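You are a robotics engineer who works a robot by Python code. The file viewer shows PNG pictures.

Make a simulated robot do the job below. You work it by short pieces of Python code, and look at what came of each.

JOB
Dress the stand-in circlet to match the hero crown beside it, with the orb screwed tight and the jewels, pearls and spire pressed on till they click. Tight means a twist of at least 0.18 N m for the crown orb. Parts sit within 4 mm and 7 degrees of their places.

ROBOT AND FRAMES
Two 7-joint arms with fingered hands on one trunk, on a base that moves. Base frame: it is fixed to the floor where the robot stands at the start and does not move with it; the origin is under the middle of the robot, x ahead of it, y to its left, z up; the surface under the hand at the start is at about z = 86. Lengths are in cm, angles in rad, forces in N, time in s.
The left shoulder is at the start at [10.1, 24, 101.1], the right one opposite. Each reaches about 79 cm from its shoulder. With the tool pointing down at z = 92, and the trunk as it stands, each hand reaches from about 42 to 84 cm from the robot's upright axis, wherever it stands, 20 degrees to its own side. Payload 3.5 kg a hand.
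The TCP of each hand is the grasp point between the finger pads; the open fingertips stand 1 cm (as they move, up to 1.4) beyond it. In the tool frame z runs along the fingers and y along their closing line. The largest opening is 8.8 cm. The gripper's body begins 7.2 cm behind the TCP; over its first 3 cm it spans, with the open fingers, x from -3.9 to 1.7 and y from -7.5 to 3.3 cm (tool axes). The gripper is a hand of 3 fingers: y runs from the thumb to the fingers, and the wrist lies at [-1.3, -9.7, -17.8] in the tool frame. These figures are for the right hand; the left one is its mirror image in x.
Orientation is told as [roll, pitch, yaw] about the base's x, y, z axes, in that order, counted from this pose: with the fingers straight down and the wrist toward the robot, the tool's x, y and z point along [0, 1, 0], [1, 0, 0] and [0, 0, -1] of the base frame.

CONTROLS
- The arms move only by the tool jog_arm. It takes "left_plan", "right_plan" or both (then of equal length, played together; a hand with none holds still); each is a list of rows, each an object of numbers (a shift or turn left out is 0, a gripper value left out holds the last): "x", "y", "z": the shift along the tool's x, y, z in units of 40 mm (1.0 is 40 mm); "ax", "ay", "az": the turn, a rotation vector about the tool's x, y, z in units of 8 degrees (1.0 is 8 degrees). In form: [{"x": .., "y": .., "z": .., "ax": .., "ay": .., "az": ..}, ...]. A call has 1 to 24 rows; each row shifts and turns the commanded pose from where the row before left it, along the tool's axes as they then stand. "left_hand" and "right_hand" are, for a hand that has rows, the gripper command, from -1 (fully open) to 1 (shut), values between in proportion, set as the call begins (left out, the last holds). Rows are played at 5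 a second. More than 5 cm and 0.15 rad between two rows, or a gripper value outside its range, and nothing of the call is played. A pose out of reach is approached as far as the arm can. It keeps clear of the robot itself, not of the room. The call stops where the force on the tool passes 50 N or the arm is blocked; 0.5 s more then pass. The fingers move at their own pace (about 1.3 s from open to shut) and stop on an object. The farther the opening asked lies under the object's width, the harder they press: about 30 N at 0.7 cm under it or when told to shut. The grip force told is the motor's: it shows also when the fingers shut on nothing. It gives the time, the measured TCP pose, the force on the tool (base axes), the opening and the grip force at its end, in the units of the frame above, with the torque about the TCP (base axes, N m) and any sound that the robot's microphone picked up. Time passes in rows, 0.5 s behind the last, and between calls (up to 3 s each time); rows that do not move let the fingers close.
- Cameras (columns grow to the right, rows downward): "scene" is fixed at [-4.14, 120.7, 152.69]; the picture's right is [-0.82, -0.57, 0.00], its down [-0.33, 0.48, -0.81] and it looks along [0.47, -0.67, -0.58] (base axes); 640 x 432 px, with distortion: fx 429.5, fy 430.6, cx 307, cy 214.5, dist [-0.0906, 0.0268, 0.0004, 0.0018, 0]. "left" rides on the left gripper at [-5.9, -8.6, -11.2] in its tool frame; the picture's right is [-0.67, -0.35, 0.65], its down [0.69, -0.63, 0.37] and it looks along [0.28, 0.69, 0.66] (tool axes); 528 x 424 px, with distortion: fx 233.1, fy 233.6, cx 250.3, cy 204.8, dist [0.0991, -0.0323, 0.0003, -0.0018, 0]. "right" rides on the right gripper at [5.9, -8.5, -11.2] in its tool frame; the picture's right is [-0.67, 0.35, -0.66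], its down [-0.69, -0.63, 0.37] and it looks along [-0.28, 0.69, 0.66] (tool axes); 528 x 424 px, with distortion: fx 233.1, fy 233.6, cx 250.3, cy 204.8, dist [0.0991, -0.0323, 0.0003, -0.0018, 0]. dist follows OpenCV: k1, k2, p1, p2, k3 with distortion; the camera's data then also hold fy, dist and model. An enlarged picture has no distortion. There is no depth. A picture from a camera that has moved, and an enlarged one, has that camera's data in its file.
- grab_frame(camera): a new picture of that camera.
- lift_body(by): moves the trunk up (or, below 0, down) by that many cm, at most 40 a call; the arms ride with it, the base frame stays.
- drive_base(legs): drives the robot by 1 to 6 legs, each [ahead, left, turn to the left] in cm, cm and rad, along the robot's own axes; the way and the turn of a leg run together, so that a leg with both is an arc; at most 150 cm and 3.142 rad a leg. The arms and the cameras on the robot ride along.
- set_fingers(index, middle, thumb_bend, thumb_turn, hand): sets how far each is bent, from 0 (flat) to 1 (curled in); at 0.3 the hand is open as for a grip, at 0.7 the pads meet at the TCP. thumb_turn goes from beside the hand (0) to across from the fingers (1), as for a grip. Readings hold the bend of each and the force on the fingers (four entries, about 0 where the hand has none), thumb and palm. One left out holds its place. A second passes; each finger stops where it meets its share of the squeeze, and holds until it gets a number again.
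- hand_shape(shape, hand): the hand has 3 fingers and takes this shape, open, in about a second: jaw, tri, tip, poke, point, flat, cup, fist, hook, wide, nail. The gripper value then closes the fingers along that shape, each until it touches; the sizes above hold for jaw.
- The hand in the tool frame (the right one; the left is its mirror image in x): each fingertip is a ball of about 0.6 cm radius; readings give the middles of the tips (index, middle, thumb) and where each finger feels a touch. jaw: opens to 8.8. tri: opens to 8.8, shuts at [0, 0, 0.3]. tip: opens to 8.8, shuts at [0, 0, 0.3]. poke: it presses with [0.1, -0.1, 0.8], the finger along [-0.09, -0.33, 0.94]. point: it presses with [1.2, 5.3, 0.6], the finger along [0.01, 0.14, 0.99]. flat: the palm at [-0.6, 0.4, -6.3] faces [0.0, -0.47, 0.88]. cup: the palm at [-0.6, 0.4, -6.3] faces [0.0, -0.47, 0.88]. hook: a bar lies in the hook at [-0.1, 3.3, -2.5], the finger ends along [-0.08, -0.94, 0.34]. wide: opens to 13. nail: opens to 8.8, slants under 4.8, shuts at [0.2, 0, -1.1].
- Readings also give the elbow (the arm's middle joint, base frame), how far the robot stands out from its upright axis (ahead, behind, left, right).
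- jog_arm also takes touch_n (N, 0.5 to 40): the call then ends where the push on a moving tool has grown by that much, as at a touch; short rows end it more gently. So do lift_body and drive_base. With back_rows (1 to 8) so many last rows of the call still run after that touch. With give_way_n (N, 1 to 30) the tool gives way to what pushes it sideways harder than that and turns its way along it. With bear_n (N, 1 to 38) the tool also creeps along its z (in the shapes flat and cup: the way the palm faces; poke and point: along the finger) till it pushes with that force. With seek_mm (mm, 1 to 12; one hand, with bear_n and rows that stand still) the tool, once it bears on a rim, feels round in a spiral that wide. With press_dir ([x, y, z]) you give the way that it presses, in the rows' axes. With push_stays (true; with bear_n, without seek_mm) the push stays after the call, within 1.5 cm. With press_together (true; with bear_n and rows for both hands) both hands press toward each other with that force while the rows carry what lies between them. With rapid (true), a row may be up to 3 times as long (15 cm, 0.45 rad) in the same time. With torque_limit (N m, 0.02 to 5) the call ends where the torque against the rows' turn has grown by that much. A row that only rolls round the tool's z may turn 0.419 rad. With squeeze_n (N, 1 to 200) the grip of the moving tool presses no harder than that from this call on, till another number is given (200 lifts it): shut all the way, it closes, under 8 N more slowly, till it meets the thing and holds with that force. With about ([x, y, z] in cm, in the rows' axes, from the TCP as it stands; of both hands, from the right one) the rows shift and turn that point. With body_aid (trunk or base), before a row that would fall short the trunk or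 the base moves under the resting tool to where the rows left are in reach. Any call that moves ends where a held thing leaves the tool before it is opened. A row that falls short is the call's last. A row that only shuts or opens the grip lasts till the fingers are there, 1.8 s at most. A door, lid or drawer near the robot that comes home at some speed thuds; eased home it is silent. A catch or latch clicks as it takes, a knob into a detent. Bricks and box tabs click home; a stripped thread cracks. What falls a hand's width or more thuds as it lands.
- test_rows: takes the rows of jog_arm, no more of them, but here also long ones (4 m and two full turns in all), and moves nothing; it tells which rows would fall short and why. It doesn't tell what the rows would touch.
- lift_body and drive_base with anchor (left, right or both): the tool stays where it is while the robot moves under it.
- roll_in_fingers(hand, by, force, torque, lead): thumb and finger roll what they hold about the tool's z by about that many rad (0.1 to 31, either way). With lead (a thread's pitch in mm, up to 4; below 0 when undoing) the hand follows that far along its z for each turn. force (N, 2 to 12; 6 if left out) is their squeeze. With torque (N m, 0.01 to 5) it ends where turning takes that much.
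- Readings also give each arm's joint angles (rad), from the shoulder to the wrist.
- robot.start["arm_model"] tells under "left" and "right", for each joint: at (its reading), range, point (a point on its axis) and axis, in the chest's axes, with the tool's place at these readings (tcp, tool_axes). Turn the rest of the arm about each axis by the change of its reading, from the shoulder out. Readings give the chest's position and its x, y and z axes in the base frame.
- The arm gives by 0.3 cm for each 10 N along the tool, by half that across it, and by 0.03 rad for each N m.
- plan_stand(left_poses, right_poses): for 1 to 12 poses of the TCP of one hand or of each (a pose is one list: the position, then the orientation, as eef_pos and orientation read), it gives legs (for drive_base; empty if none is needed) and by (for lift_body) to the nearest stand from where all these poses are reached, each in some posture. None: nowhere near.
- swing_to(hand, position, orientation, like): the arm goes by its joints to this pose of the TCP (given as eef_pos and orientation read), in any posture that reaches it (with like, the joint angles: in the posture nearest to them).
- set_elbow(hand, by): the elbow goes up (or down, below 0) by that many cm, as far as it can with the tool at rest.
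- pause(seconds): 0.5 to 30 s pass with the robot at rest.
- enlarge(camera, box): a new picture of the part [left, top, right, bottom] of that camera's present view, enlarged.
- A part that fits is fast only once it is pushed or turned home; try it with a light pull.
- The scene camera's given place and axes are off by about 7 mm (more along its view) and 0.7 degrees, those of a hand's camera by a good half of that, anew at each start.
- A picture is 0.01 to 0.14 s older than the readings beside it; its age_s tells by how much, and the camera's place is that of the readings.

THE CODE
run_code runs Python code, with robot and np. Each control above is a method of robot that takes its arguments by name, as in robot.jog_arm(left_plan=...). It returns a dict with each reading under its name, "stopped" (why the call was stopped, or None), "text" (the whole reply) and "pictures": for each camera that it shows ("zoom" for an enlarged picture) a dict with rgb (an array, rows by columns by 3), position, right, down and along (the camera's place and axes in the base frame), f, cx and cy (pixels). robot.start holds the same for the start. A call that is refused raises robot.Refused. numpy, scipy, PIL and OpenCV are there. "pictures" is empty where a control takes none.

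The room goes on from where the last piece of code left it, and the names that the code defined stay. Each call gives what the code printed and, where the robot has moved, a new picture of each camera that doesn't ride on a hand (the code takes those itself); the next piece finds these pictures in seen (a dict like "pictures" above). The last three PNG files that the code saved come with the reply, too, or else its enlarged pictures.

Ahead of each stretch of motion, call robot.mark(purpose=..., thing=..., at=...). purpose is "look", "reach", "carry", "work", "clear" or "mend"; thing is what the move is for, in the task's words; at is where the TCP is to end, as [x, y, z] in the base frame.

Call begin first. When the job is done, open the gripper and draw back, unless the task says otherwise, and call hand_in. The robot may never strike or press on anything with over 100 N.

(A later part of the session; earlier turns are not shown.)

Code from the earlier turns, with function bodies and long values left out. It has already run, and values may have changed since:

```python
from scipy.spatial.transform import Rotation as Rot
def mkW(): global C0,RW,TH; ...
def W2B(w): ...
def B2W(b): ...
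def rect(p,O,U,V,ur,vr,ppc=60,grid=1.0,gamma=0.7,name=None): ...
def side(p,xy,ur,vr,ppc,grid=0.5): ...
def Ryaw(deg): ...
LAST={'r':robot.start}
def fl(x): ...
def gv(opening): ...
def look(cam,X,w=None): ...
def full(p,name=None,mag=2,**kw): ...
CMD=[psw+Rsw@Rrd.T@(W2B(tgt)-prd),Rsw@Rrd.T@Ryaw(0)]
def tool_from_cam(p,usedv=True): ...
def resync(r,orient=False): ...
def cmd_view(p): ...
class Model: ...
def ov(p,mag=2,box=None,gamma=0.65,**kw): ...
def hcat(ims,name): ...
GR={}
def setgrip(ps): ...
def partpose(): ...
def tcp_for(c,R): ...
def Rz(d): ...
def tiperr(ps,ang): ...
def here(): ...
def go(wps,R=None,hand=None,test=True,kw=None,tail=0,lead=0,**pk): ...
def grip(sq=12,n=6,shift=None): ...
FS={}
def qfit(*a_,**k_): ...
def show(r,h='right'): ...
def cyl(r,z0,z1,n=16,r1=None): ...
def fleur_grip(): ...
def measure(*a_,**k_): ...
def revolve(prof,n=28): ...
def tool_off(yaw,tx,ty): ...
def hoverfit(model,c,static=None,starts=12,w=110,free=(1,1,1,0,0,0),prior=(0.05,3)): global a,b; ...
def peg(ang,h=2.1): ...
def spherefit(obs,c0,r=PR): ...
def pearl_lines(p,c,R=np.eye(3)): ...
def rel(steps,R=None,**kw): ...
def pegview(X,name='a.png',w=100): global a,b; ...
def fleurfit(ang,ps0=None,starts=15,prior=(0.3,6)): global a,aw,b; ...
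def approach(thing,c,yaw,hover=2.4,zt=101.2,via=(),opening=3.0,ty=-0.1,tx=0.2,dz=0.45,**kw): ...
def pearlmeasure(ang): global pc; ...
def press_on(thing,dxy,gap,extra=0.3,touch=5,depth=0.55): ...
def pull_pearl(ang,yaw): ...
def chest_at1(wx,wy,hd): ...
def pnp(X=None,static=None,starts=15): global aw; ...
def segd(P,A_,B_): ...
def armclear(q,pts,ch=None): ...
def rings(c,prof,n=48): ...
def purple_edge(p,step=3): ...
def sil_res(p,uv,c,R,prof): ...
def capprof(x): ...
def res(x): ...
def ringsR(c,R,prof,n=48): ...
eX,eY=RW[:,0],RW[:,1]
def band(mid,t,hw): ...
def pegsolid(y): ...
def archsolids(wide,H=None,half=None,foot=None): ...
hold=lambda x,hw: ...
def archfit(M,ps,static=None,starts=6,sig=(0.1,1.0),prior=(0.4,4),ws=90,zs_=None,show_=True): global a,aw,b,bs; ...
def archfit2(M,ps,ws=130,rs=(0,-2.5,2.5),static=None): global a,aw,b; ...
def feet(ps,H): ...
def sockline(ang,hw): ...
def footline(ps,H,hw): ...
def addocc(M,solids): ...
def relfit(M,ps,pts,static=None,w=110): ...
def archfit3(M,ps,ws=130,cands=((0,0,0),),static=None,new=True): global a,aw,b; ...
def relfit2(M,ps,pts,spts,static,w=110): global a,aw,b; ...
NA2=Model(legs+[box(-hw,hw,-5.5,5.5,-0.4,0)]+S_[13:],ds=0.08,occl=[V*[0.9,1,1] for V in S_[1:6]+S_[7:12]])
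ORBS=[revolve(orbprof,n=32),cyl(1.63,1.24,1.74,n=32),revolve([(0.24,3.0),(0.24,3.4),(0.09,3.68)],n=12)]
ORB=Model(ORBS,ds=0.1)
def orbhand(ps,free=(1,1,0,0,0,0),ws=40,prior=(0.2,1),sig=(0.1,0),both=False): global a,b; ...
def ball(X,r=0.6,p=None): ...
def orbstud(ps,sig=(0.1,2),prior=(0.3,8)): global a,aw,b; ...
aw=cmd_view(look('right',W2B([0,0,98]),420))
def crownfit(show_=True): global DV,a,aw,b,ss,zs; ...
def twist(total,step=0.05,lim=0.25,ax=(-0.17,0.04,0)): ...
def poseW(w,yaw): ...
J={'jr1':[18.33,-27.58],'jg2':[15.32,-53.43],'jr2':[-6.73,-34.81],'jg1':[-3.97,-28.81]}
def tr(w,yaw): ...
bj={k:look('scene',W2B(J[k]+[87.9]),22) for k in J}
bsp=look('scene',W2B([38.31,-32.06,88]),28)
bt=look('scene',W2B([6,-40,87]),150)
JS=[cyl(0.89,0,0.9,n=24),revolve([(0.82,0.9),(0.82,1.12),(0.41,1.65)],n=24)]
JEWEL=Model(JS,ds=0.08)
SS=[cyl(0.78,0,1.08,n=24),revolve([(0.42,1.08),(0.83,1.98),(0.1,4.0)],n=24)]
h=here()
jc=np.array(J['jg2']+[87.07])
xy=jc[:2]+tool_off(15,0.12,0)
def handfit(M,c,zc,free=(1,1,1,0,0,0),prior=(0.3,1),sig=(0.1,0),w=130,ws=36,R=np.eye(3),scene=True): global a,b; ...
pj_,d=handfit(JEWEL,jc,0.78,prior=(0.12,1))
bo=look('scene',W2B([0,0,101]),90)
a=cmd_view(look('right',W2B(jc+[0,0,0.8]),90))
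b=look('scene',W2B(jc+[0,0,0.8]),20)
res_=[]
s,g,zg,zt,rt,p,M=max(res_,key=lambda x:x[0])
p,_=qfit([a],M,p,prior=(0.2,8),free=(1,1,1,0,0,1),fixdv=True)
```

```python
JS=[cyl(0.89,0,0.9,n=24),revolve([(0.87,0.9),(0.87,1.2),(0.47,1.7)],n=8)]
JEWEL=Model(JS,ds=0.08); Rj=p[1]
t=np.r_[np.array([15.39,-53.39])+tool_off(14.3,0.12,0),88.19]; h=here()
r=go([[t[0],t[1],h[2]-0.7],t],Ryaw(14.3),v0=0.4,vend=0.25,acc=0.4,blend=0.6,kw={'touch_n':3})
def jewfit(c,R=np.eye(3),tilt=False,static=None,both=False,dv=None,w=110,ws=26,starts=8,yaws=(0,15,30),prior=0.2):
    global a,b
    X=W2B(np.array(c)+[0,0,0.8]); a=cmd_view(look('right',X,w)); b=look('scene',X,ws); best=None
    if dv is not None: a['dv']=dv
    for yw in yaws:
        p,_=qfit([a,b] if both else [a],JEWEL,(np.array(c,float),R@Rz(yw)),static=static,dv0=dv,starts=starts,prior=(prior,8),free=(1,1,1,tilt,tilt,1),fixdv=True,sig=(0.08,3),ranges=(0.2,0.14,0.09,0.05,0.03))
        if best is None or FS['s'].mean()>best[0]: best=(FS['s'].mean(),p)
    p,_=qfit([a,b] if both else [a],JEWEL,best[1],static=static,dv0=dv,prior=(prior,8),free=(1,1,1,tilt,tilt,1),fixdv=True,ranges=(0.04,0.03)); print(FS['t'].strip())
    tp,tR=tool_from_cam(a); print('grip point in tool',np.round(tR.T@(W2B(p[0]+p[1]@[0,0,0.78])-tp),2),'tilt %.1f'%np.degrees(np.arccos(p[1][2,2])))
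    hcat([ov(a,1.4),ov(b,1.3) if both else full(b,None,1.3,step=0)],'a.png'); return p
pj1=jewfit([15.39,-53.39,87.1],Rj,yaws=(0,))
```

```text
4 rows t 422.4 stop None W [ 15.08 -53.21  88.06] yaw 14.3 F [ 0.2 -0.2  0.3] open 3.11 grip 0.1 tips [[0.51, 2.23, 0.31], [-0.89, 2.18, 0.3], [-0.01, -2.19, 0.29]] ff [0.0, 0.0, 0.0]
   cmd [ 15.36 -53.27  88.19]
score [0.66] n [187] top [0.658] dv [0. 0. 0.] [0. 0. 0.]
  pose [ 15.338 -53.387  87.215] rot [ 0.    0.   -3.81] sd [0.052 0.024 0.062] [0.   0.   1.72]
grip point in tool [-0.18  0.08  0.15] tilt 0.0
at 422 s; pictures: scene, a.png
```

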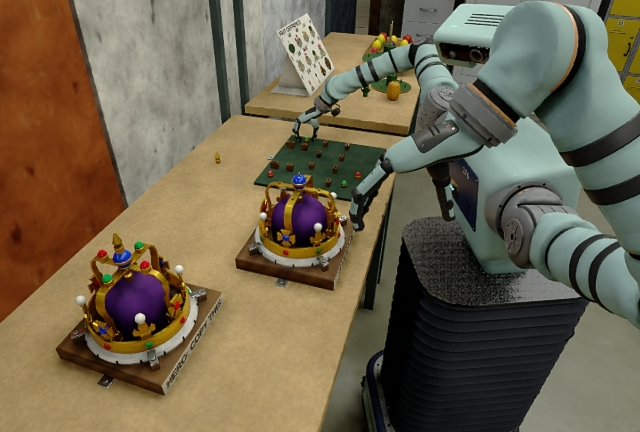

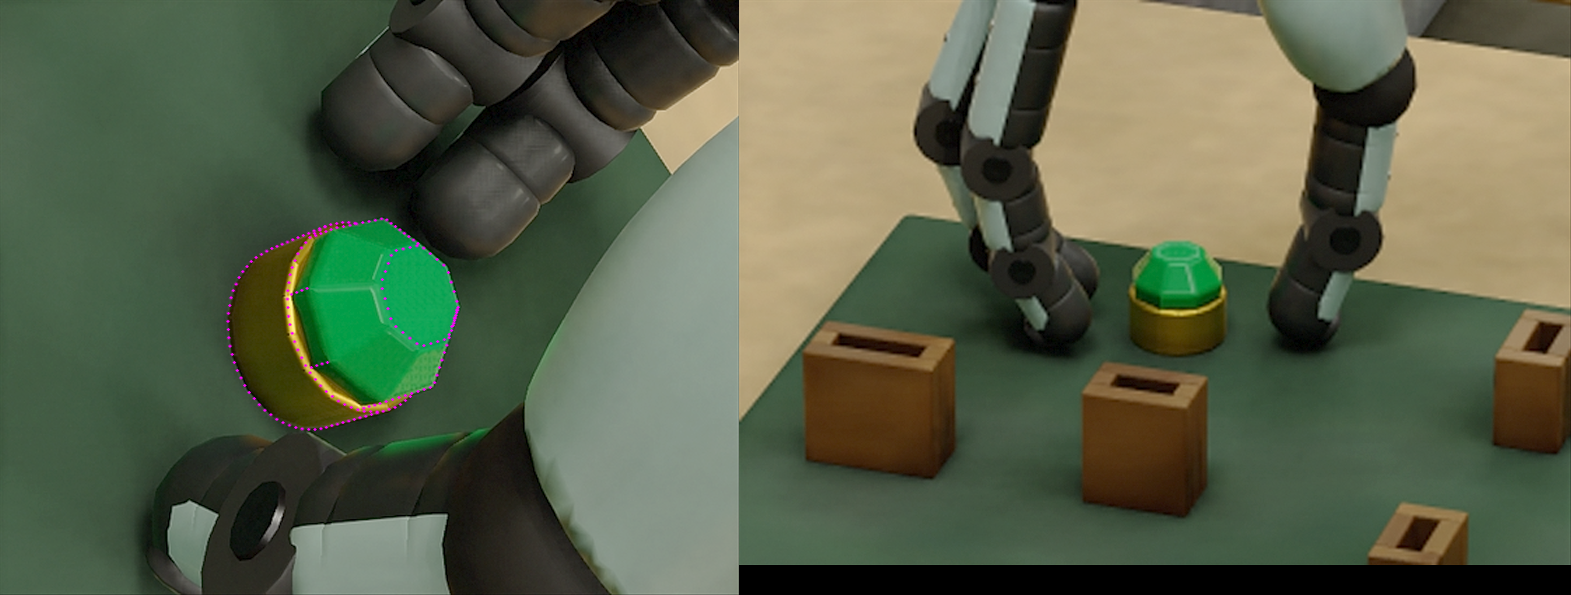

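```python
r=grip(6,7,shift=np.r_[tool_off(14.3,-0.05,0.03),0.06])
pj2=jewfit(pj1[0],pj1[1],tilt=True,yaws=(0,-12,12))
setgrip(pj2)
robot.mark(purpose='carry',thing='green jewel',at=fl(W2B([0,4.5,103.9])))
h=here(); r=go([h+[0,0,3.5]],v0=0.3,vend=1.4,acc=0.5)
pj3=jewfit(*partpose(),tilt=True,yaws=(0,-12,12))
```

```text
7 rows t 424.7 stop None W [ 15.26 -53.29  88.04] yaw 14.3 F [-0.1  0.1  0.3] open 1.05 grip 5.6 tips [[0.51, 1.13, 0.43], [-0.89, 1.2, 0.37], [-0.04, -1.19, 0.33]] ff [3.8, 1.7, 5.2]
   cmd [ 15.4  -53.31  88.25]
score [0.65] n [110] top [0.655] dv [0. 0. 0.] [0. 0. 0.]
  pose [ 15.344 -53.498  87.317] rot [-0.93 -0.26 -3.78] sd [0.091 0.032 0.092] [1.18 1.69 2.7 ]
grip point in tool [-0.19 -0.02  0.12] tilt 1.0
4 rows t 425.9 stop None W [ 15.05 -53.28  91.68] yaw 14.2 F [ 0.   0.1 -0.1] open 1.1 grip 6.6 tips [[0.51, 1.13, 0.43], [-0.93, 1.21, 0.26], [-0.01, -1.17, 0.24]] ff [4.3, 2.5, 5.8]
   cmd [ 15.4  -53.31  91.75]
score [0.55] n [141] top [0.554] dv [0. 0. 0.] [0. 0. 0.]
  pose [ 15.265 -53.63   90.837] rot [-1.02  0.77 -6.09] sd [0.085 0.033 0.088] [1.16 1.65 2.5 ]
grip point in tool [-0.24 -0.01  0.11] tilt 1.3
at 426 s; pictures: scene, a.png
```

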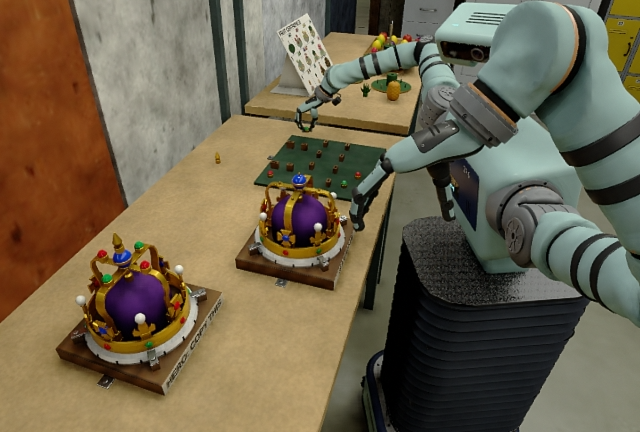

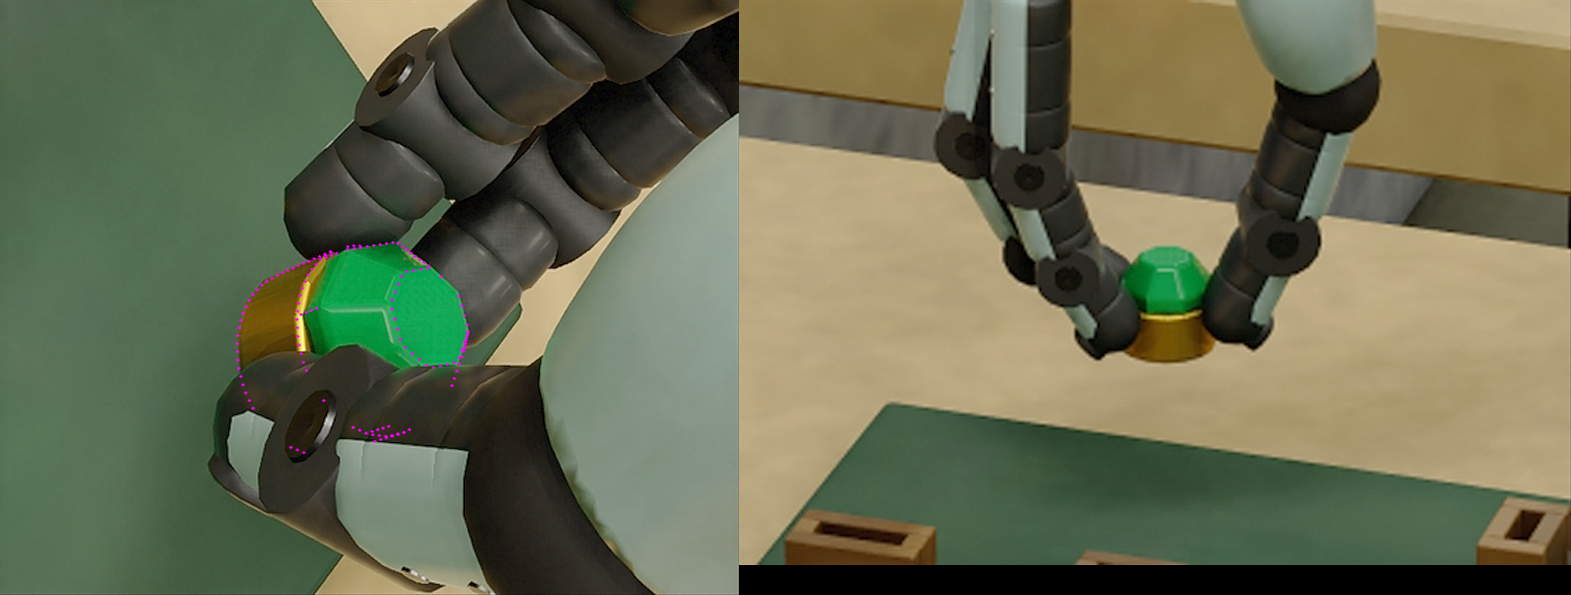

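```python
GR['p']=np.array([-0.2,-0.01,0.92]); GR['R']=CMD[1].T@RW@Rz(-5)
tp,tR=tcp_for(np.array([0,4.5,104.0]),Rz(-5)); h=here()
r=go([[h[0]-1,h[1]+4,100],[4,-13,109.6],[tp[0],tp[1],109.6],tp],tR,v0=1.4,vend=0.35,acc=0.9,vmax=4.2,blend=[4,6,2.2],tail=1)
CROWN2=Model([V+[0,0,102.82] for V in archsolids(True)[4:9]+archsolids(True)[13:18]]+[V@Rz(90).T+[0,0,103.22] for V in archsolids(False)[5:8]+archsolids(False)[13:]]+[V+[0,0,103.22] for V in ORBS],ds=0.1)
PLACED=[]
def jewpeg(pegp,ps=None,both=True,M=None):
    global a,b,aw
    ps=ps or partpose(); X=W2B(ps[0]+[0,0,0.2]); aw=cmd_view(look('right',X,260)); a0=cmd_view(look('right',X,130))
    st=addocc(CROWN2,[V+c for c in PLACED for V in JS])
    _,dv=qfit([a0,aw],static=addocc(st,[V@ps[1].T+ps[0] for V in JS]),starts=25,sig=(0.12,0),ranges=(0.3,0.2,0.14,0.09,0.05,0.03),dvs=(0.002,0.2)); print(FS['t'].strip())
    tp,tR=tool_from_cam(a0); c0=B2W(tp+tR@GR['p'])
    p=jewfit(c0,ps[1],tilt=True,static=st,both=both,dv=dv,ws=30,yaws=(0,-15,15),prior=0.15)
    print('base - peg foot',np.round(p[0]-pegp,2)); hcat([ov(aw,1.4),ov(a0,1.4)],'b.png'); return p
pj4=jewpeg(np.array([0,4.5,102.82]))
```

```text
22 rows t 431.0 stop None W [ -0.47   4.94 104.78] yaw 14.3 F [-0.3 -0.5 -0.1] open 1.05 grip 5.8 tips [[0.5, 0.9, 0.21], [-1.01, 1.19, 0.27], [0.02, -1.23, 0.3]] ff [3.9, 4.1, 5.8]
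   cmd [ -0.04   4.7  104.92]
score [0.49 0.62] n [258, 585] top [0.545 0.545 0.545 0.545 0.544] dv [-0.0003 -0.0002 -0.    ] [-0.31  0.03 -0.18]
score [0.47 0.46] n [157, 134] top [0.459] dv [-0.0003 -0.0002 -0.    ] [-0.31  0.03 -0.18]
  pose [ -0.281   4.345 103.584] rot [ -2.4   -2.27 -10.93] sd [0.029 0.02  0.022] [1.13 1.28 2.08]
grip point in tool [-0.39  0.1   0.31] tilt 3.3
base - peg foot [-0.28 -0.15  0.76]
at 431 s; pictures: scene, a.png, b.png
```

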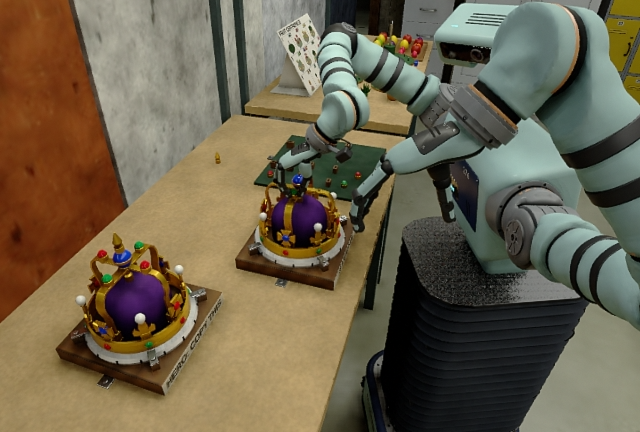

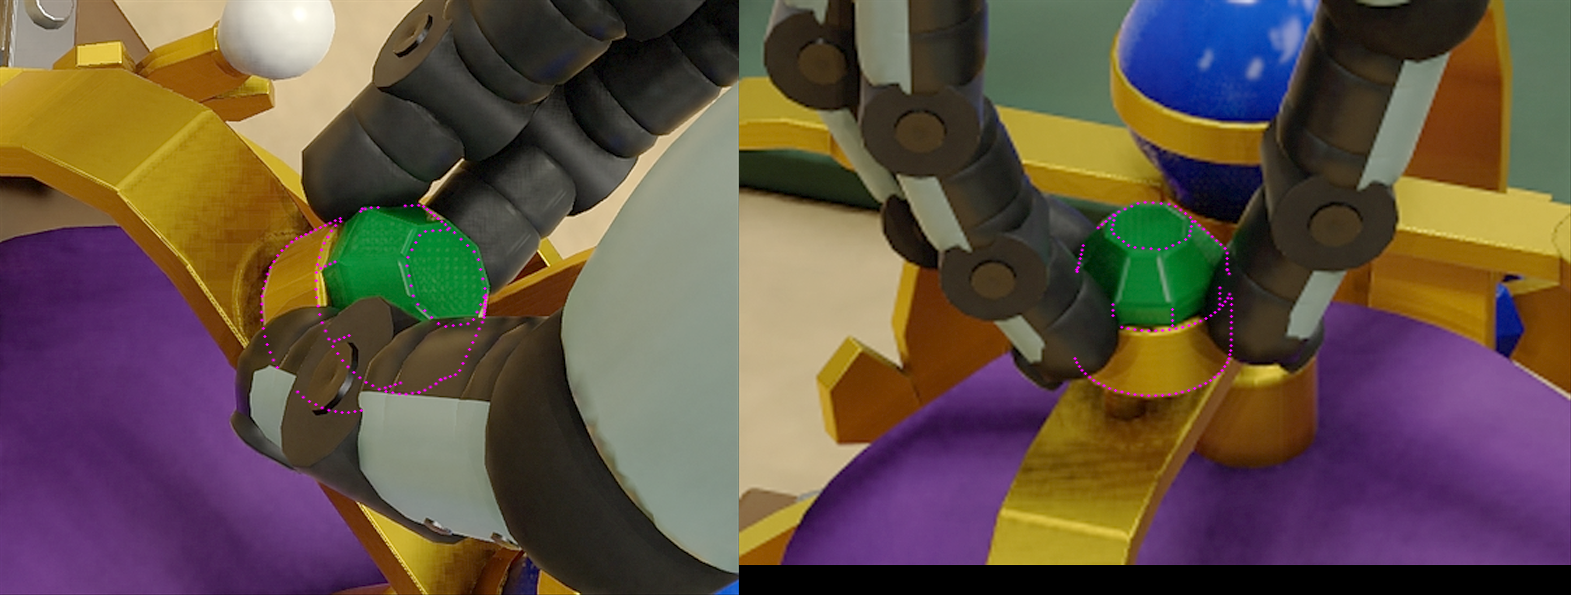

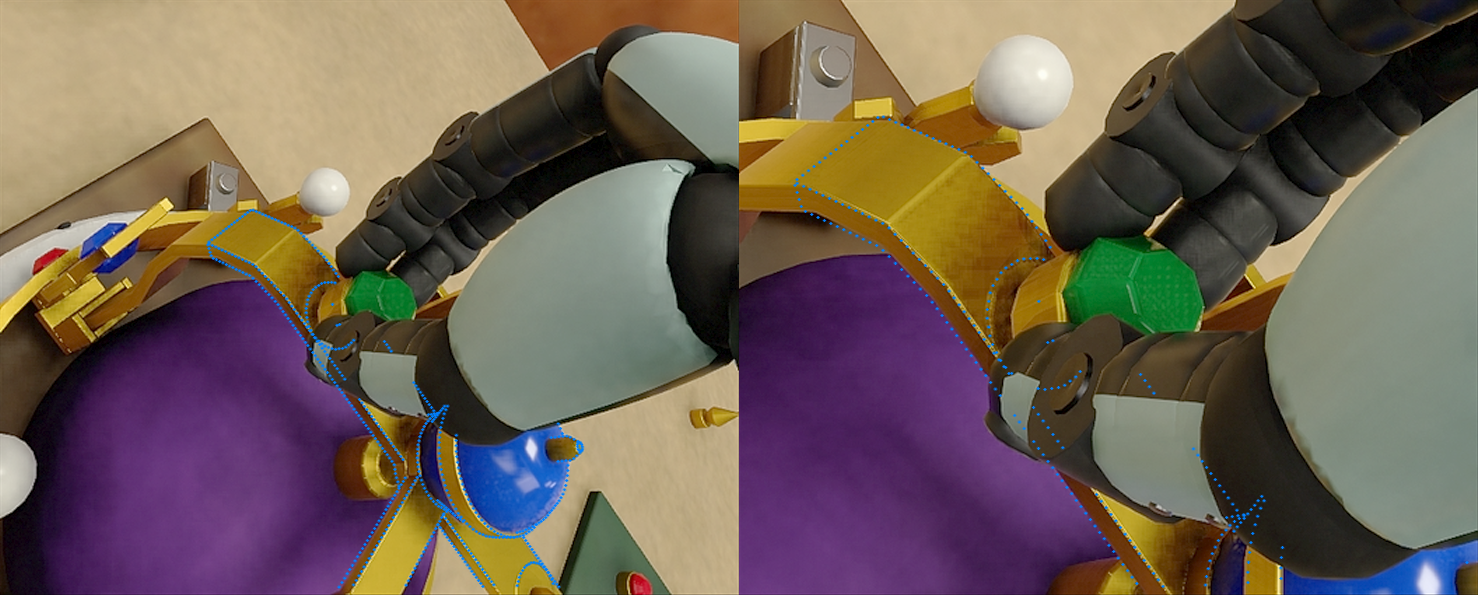

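```python
CMD[0]=tool_from_cam(a)[0]; setgrip(pj4)
robot.mark(purpose='work',thing='green jewel (press on)',at=fl(W2B(here()+[0.28,0.15,-0.76])))
r=rel([[0.2,0.11,0.02],[0.08,0.04,-0.05],[0,0,-0.13],[0,0,-0.18],[0,0,-0.18],[0,0,-0.18],[0,0,-0.18],[0,0,-0.18]],touch_n=6)
pj5=jewpeg(np.array([0,4.5,102.82]))
```

```text
8 rows t 433.0 stop None W [ -0.3    4.77 103.78] yaw 14.3 F [1.8 1.4 4.4] open 1.03 grip 5.9 tips [[0.49, 0.95, 0.31], [-1.01, 1.19, 0.27], [0.01, -1.1, 0.15]] ff [4.9, 5.1, 5.3]
   extra {'heard': 'snap'}
   cmd [ -0.21   4.89 103.61]
score [0.51 0.66] n [197, 510] top [0.615 0.615 0.615 0.615 0.615] dv [ 0.0007 -0.0007 -0.001 ] [-0.08 -0.09  0.18]
score [0.46 0.46] n [165, 135] top [0.459] dv [ 0.0007 -0.0007 -0.001 ] [-0.08 -0.09  0.18]
  pose [ -0.044   4.504 102.871] rot [-1.22  0.05 -8.47] sd [0.033 0.021 0.02 ] [1.02 1.33 1.92]
grip point in tool [-0.33  0.17  0.21] tilt 1.2
base - peg foot [-0.04  0.    0.05]
at 433 s; pictures: scene, a.png, b.png
```

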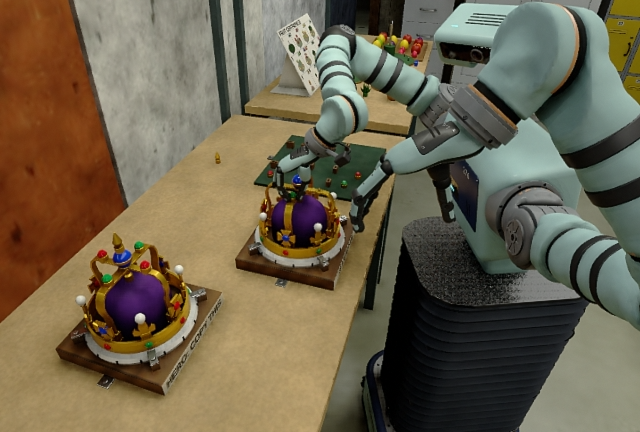

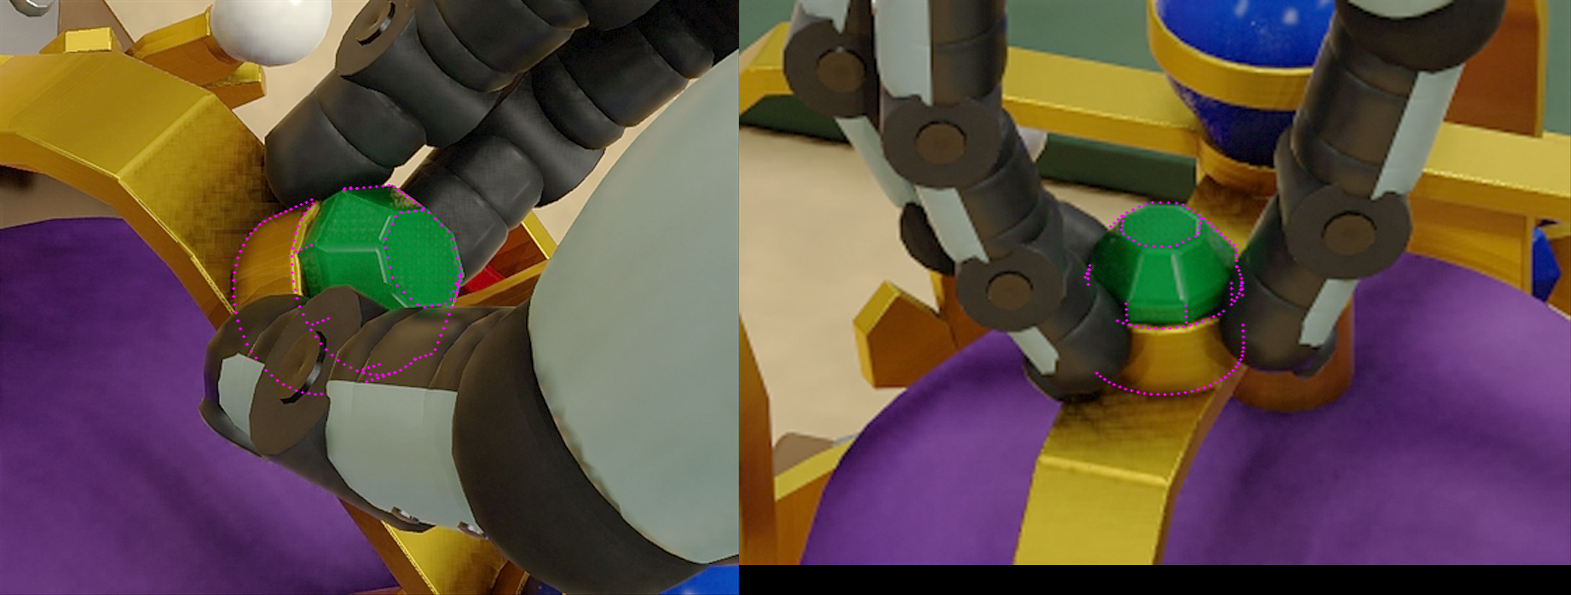

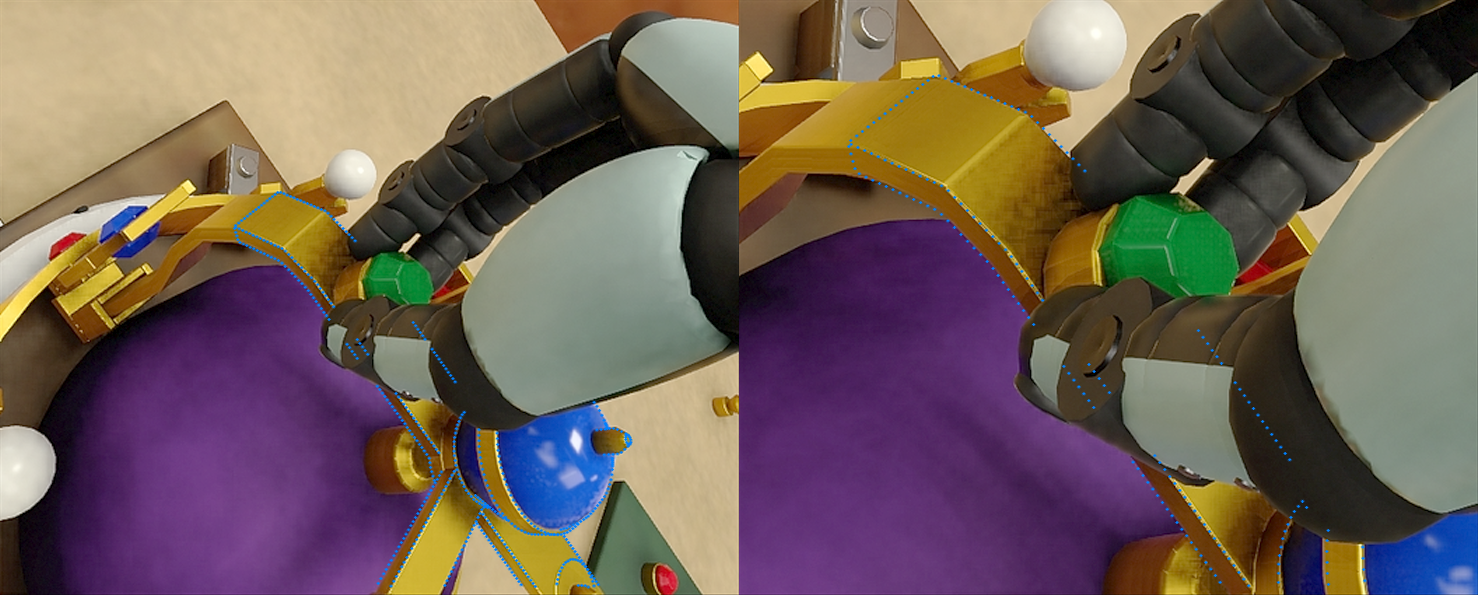

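```python
robot.mark(purpose='work',thing='green jewel (light pull check)',at=fl(W2B(here()+[0,0,0.36])))
r=rel([[0.03,0.02,0.18],[0,0,0.18],[0,0,0],[0,0,0]])
pj6=jewpeg(np.array([0,4.5,102.82]))
```

```text
4 rows t 433.9 stop None W [ -0.17   4.89 103.93] yaw 14.3 F [0.2 0.1 1.2] open 1.02 grip 5.5 tips [[0.49, 0.83, 0.31], [-1.01, 1.19, 0.27], [0.01, -1.1, 0.15]] ff [4.1, 4.3, 5.8]
   cmd [ -0.18   4.91 103.97]
score [0.49 0.65] n [194, 508] top [0.576 0.576 0.576 0.576 0.576] dv [ 0.0003 -0.0002 -0.0002] [-0.13 -0.02 -0.01]
score [0.43 0.47] n [153, 118] top [0.451] dv [ 0.0003 -0.0002 -0.0002] [-0.13 -0.02 -0.01]
  pose [ -0.095   4.535 102.877] rot [-1.68  2.78 -9.55] sd [0.035 0.024 0.022] [1.22 1.37 2.22]
grip point in tool [-0.39  0.18  0.32] tilt 3.2
base - peg foot [-0.1   0.03  0.06]
at 434 s; pictures: scene, a.png, b.png
```

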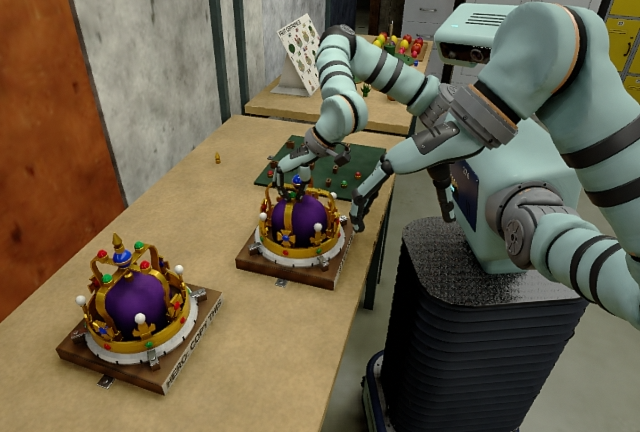

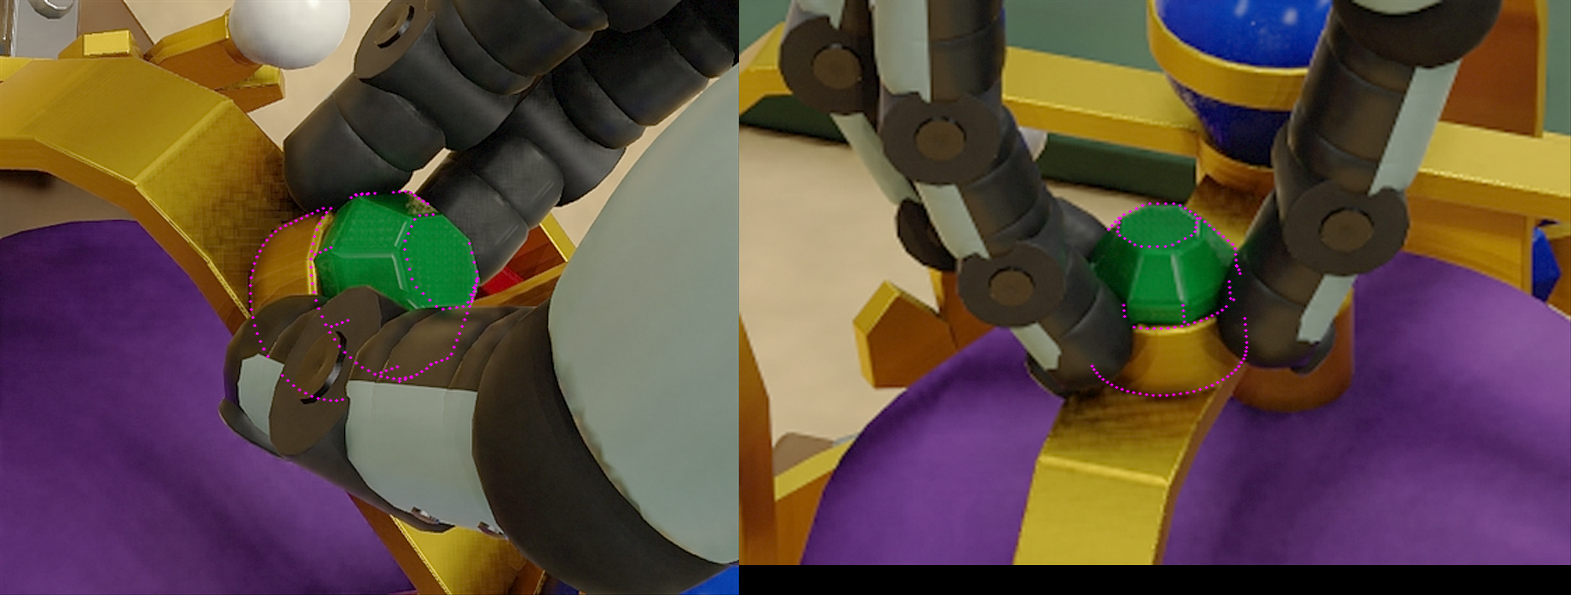

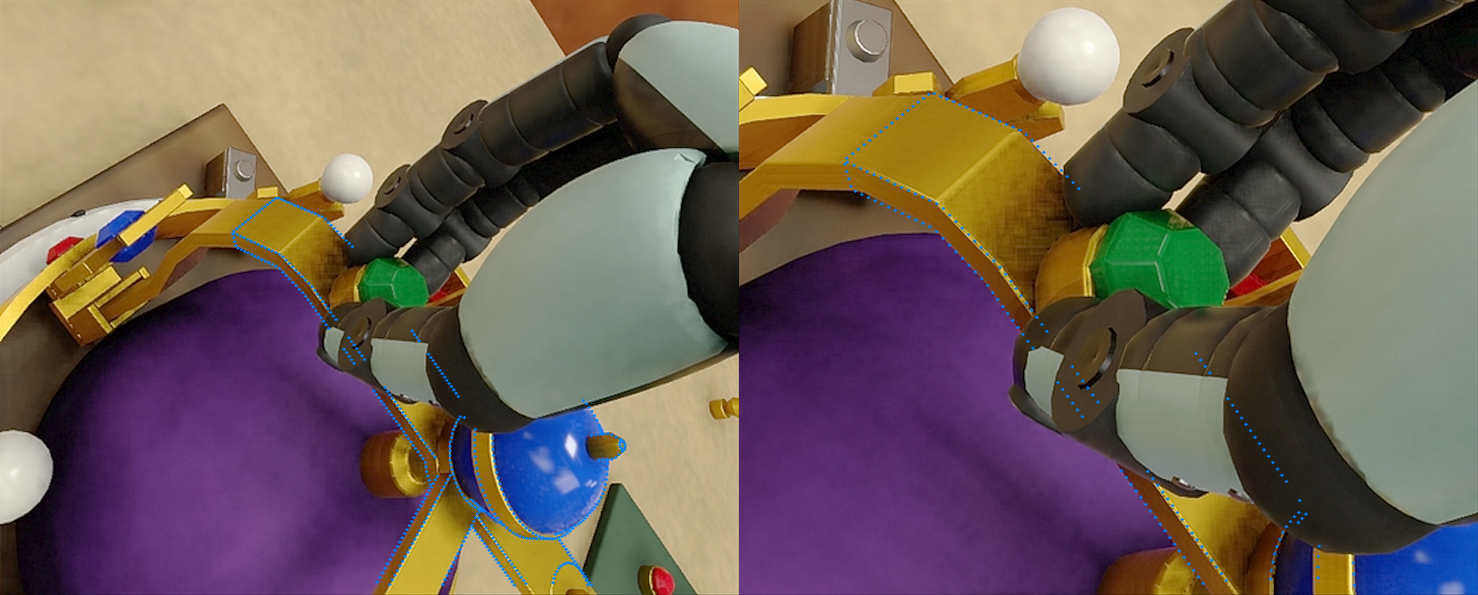

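```python
r=rel([[0,0,0.15],[0,0,0.15],[0,0,0],[0,0,0]])
b=look('scene',W2B([0,4.5,103.5]),30); full(b,'a.png',1.3,step=0,lines=rings([0,4.5,102.85],[(0.89,0),(0.47,1.7)]))
```

```text
4 rows t 434.8 stop None W [ -0.25   4.91 104.12] yaw 14.1 F [ 0.3 -0.2 -1.9] open 1.01 grip 5.6 tips [[0.49, 0.83, 0.31], [-1.01, 1.19, 0.27], [0.01, -1.1, 0.15]] ff [2.7, 3.6, 5.0]
   cmd [ -0.18   4.91 104.27]
at 435 s; pictures: scene, a.png
```

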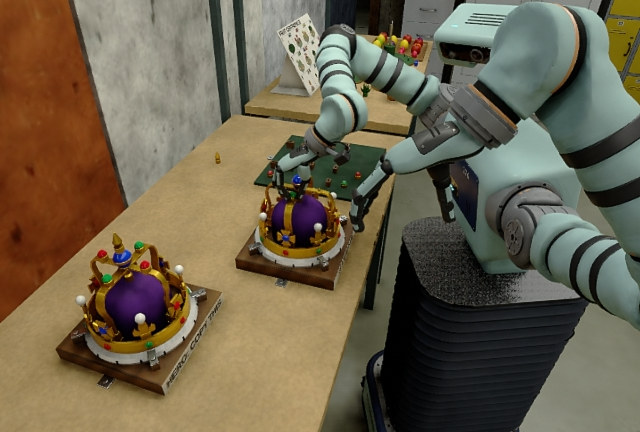

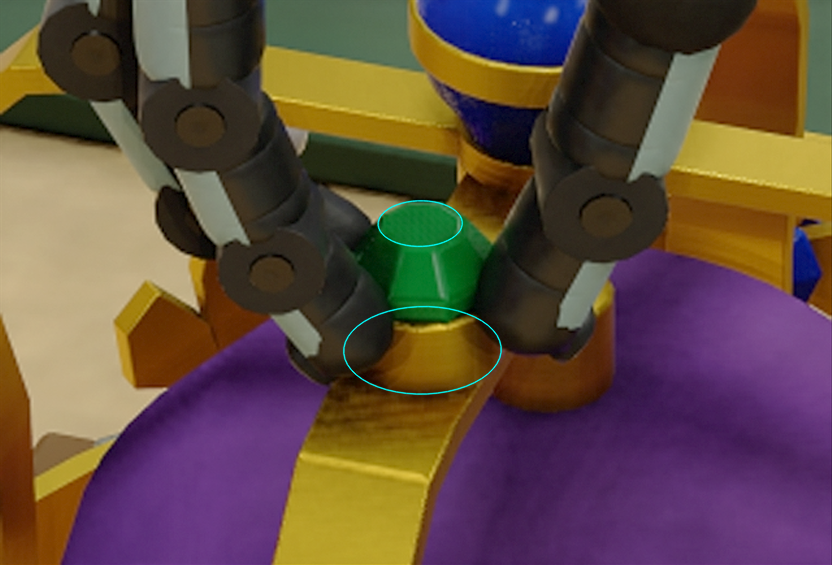

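```python
PLACED.append(np.array([0,4.5,102.85]))
def to_jewel(thing,name,yaw,via,prev):
    h=here(); robot.mark(purpose='clear',thing=prev,at=fl(W2B([h[0],h[1],107.2])))
    r=go([[h[0],h[1],107.2]],hand=gv(3.1),lead=2,v0=0.5,vend=2.0,acc=0.8)
    jc=np.array(J[name]+[87.07]); xy=jc[:2]+tool_off(yaw,0.12,0); robot.mark(purpose='reach',thing=thing,at=fl(W2B([*xy,88.15])))
    r=go([[h[0],h[1],109.4]]+via+[[*xy,99],[*xy,90.5]],Ryaw(yaw),blend=[1.5]+[6]*len(via)+[6],v0=2.0,vend=0.35,acc=1.0,turn=(0.1,0.8),tail=1)
    p=jewfit(jc,yaws=(0,15,30),prior=0.15,ws=36); tp=B2W(tool_from_cam(a)[0]); return p,tp
pj,tp=to_jewel('red jewel','jr1',62,[[7,-9,109.2]],'green jewel')
```

```text
5 rows t 437.3 stop None W [ -0.24   4.83 107.24] yaw 14.1 F [0.1 0.1 0.8] open 2.92 grip 0.0 tips [[0.61, 2.11, 0.24], [-0.89, 2.05, 0.35], [0.03, -2.2, 0.31]] ff [0.0, 0.0, 0.1]
   cmd [ -0.18   4.91 107.2 ]
17 rows t 441.4 stop None W [ 18.35 -27.58  90.6 ] yaw 62.0 F [ 0.6 -0.4 -0.7] open 2.92 grip 0.0 tips [[0.61, 2.11, 0.24], [-0.89, 2.05, 0.35], [0.03, -2.2, 0.31]] ff [0.0, 0.0, 0.0]
   cmd [ 18.22 -27.52  90.5 ]
score [0.63] n [191] top [0.628] dv [0. 0. 0.] [0. 0. 0.]
  pose [ 18.235 -27.49   87.173] rot [ 0.    0.   16.27] sd [0.046 0.024 0.068] [0.   0.   1.72]
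grip point in tool [ 0.04 -0.02  2.6 ] tilt 0.0
at 441 s; pictures: scene, a.png
```

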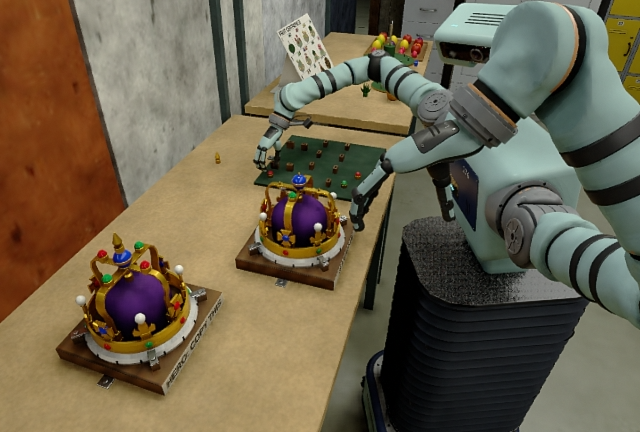

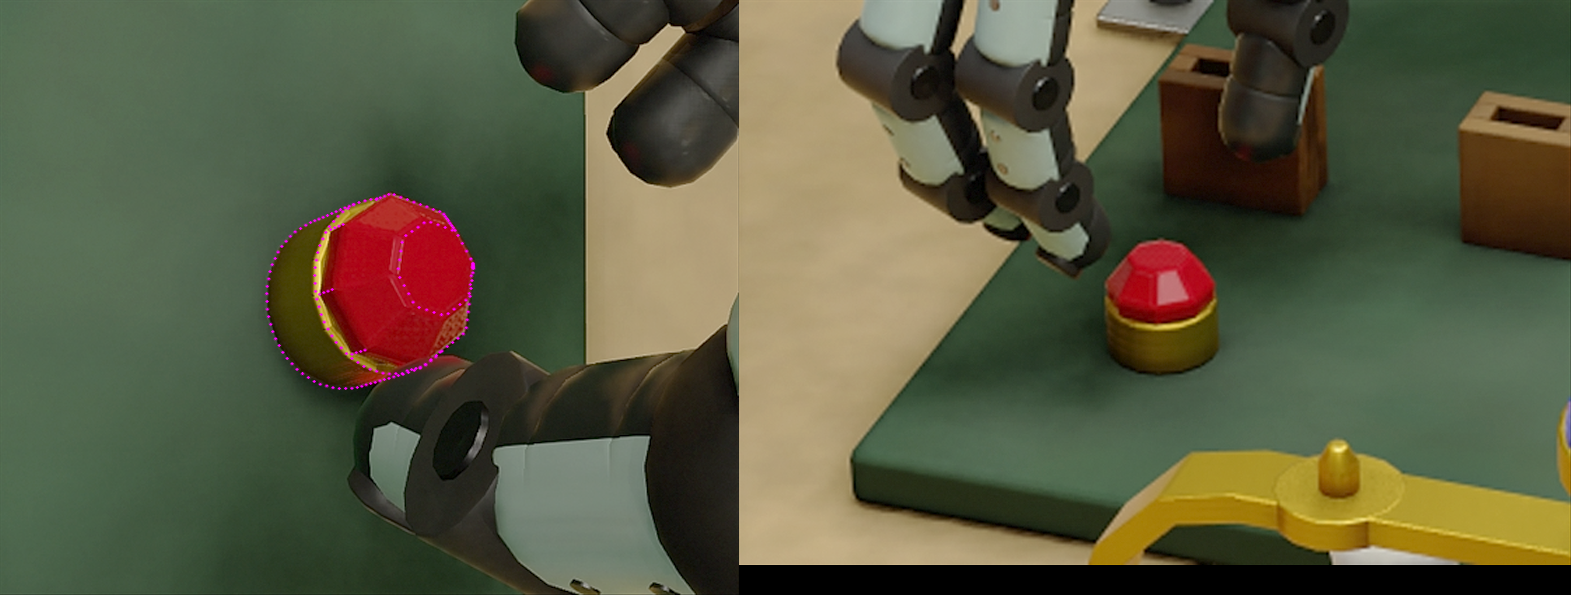

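```python
def pick_jewel(thing,p,yaw,at):
    tp,tR=tool_from_cam(a); g=tR.T@(W2B(p[0]+[0,0,0.78])-tp); d=RW.T@(tR@(g-[-0.1,0.03,0.25])); h=here(); print('move',np.round(d,2))
    r=go([h+[d[0],d[1],-0.7],h+d],v0=0.4,vend=0.25,acc=0.4,blend=0.6,kw={'touch_n':3})
    p1=jewfit(p[0],p[1],yaws=(0,))
    tp,tR=tool_from_cam(a); g=tR.T@(W2B(p1[0]+[0,0,0.78])-tp); e=g-[-0.1,0.03,0.2]
    assert np.abs(e).max()<0.35,e
    sh=RW.T@(tR@(e*0.7)); sh[2]=np.clip(sh[2],-0.04,0.15)
    r=grip(5.6,7,shift=sh if np.linalg.norm(sh)>0.06 else None)
    assert 0.85<r['right_opening']<1.5
    robot.mark(purpose='carry',thing=thing,at=fl(W2B(at)))
    h=here(); r=go([h+[0,0,3.5]],v0=0.3,vend=1.4,acc=0.5)
    p2=jewfit(here()+np.r_[tool_off(yaw,-0.15,0),-0.95],p[1],tilt=True,yaws=(0,-12,12)); tp,tR=tool_from_cam(a)
    GR['p']=tR.T@(W2B(p2[0])-tp)+[0,0,0.05]; GR['R']=tR.T@RW@p2[1]; return p2
p2=pick_jewel('red jewel',pj,62,[4.5,0,104.3])
```

```text
move [-0.14  0.02 -2.35]
4 rows t 442.8 stop None W [ 18.02 -27.54  88.22] yaw 62.0 F [ 0.  -0.3  0.6] open 2.92 grip 0.0 tips [[0.61, 2.11, 0.24], [-0.89, 2.05, 0.35], [0.03, -2.2, 0.31]] ff [0.1, 0.0, 0.0]
   cmd [ 18.08 -27.5   88.15]
score [0.68] n [179] top [0.678] dv [0. 0. 0.] [0. 0. 0.]
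  pose [ 18.271 -27.483  87.079] rot [ 0.    0.   16.55] sd [0.051 0.024 0.062] [0.   0.   1.63]
grip point in tool [-0.12  0.13  0.32] tilt 0.0
7 rows t 445.4 stop None W [ 18.15 -27.58  88.22] yaw 62.0 F [0.1 0.1 0.3] open 0.93 grip 5.9 tips [[0.44, 1.23, 0.39], [-1.05, 1.2, 0.3], [-0.04, -1.21, 0.38]] ff [3.2, 1.8, 5.0]
   cmd [ 18.13 -27.45  88.11]
4 rows t 446.8 stop None W [ 18.32 -27.57  91.69] yaw 62.0 F [0.2 0.3 0.3] open 0.91 grip 5.2 tips [[0.44, 1.23, 0.39], [-1.05, 1.2, 0.3], [-0.04, -1.09, 0.2]] ff [3.1, 1.8, 4.7]
   cmd [ 18.13 -27.45  91.61]
score [0.53] n [144] top [0.531] dv [0. 0. 0.] [0. 0. 0.]
  pose [ 18.36  -27.481  90.669] rot [-1.44 -2.08 12.92] sd [0.08  0.054 0.097] [1.57 1.62 2.06]
grip point in tool [-0.09  0.03  0.24] tilt 2.5
at 447 s; pictures: scene, a.png
```

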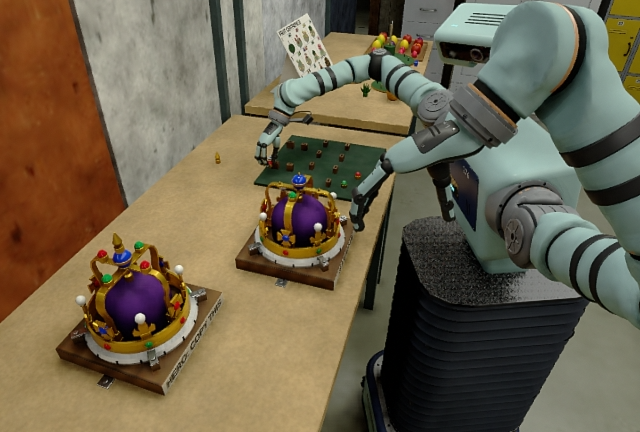

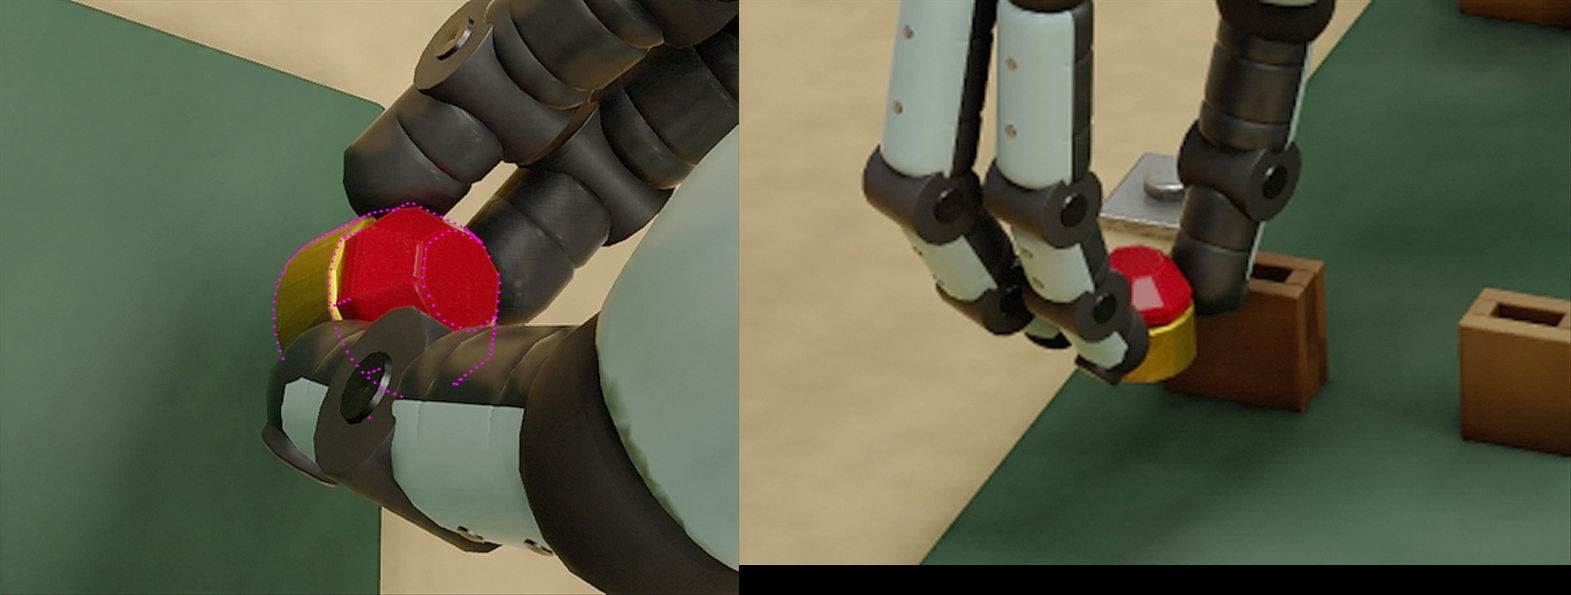

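```python
def carry_jewel(pegp,yaw,via,zt=108.2,turn=(0.1,0.85)):
    R=Ryaw(yaw); tp=B2W(W2B(pegp+[0,0,1.25])-R@GR['p']); h=here()
    r=go([[h[0],h[1]+2,100]]+via+[[tp[0],tp[1],zt],tp],R,v0=1.4,vend=0.35,acc=0.9,vmax=4.2,blend=[4]+[6]*len(via)+[2.0],tail=1,turn=turn)
    p=jewpeg(pegp); CMD[0]=tool_from_cam(a)[0]; setgrip(p); return p
PG=np.array([4.48,0,103.23])
pj4=carry_jewel(PG,62,[[9,-11,108.2]])
```

```text
16 rows t 450.9 stop None W [  4.34   0.02 105.46] yaw 62.0 F [0.6 0.5 0. ] open 0.9 grip 5.6 tips [[0.44, 1.23, 0.39], [-0.81, 1.14, 0.31], [-0.04, -1.09, 0.2]] ff [3.3, 2.9, 5.2]
   cmd [  4.35   0.03 105.55]
score [0.69 0.71] n [211, 699] top [0.704 0.704 0.704 0.703 0.703] dv [0.0004 0.0003 0.0017] [ 0.   -0.1  -0.13]
score [0.54 0.62] n [140, 112] top [0.587] dv [0.0004 0.0003 0.0017] [ 0.   -0.1  -0.13]
  pose [  4.598   0.05  104.112] rot [-3.48 -0.72 16.85] sd [0.017 0.021 0.013] [1.24 0.94 1.74]
grip point in tool [-0.2   0.19  0.48] tilt 3.6
base - peg foot [0.12 0.05 0.88]
at 451 s; pictures: scene, a.png, b.png
```

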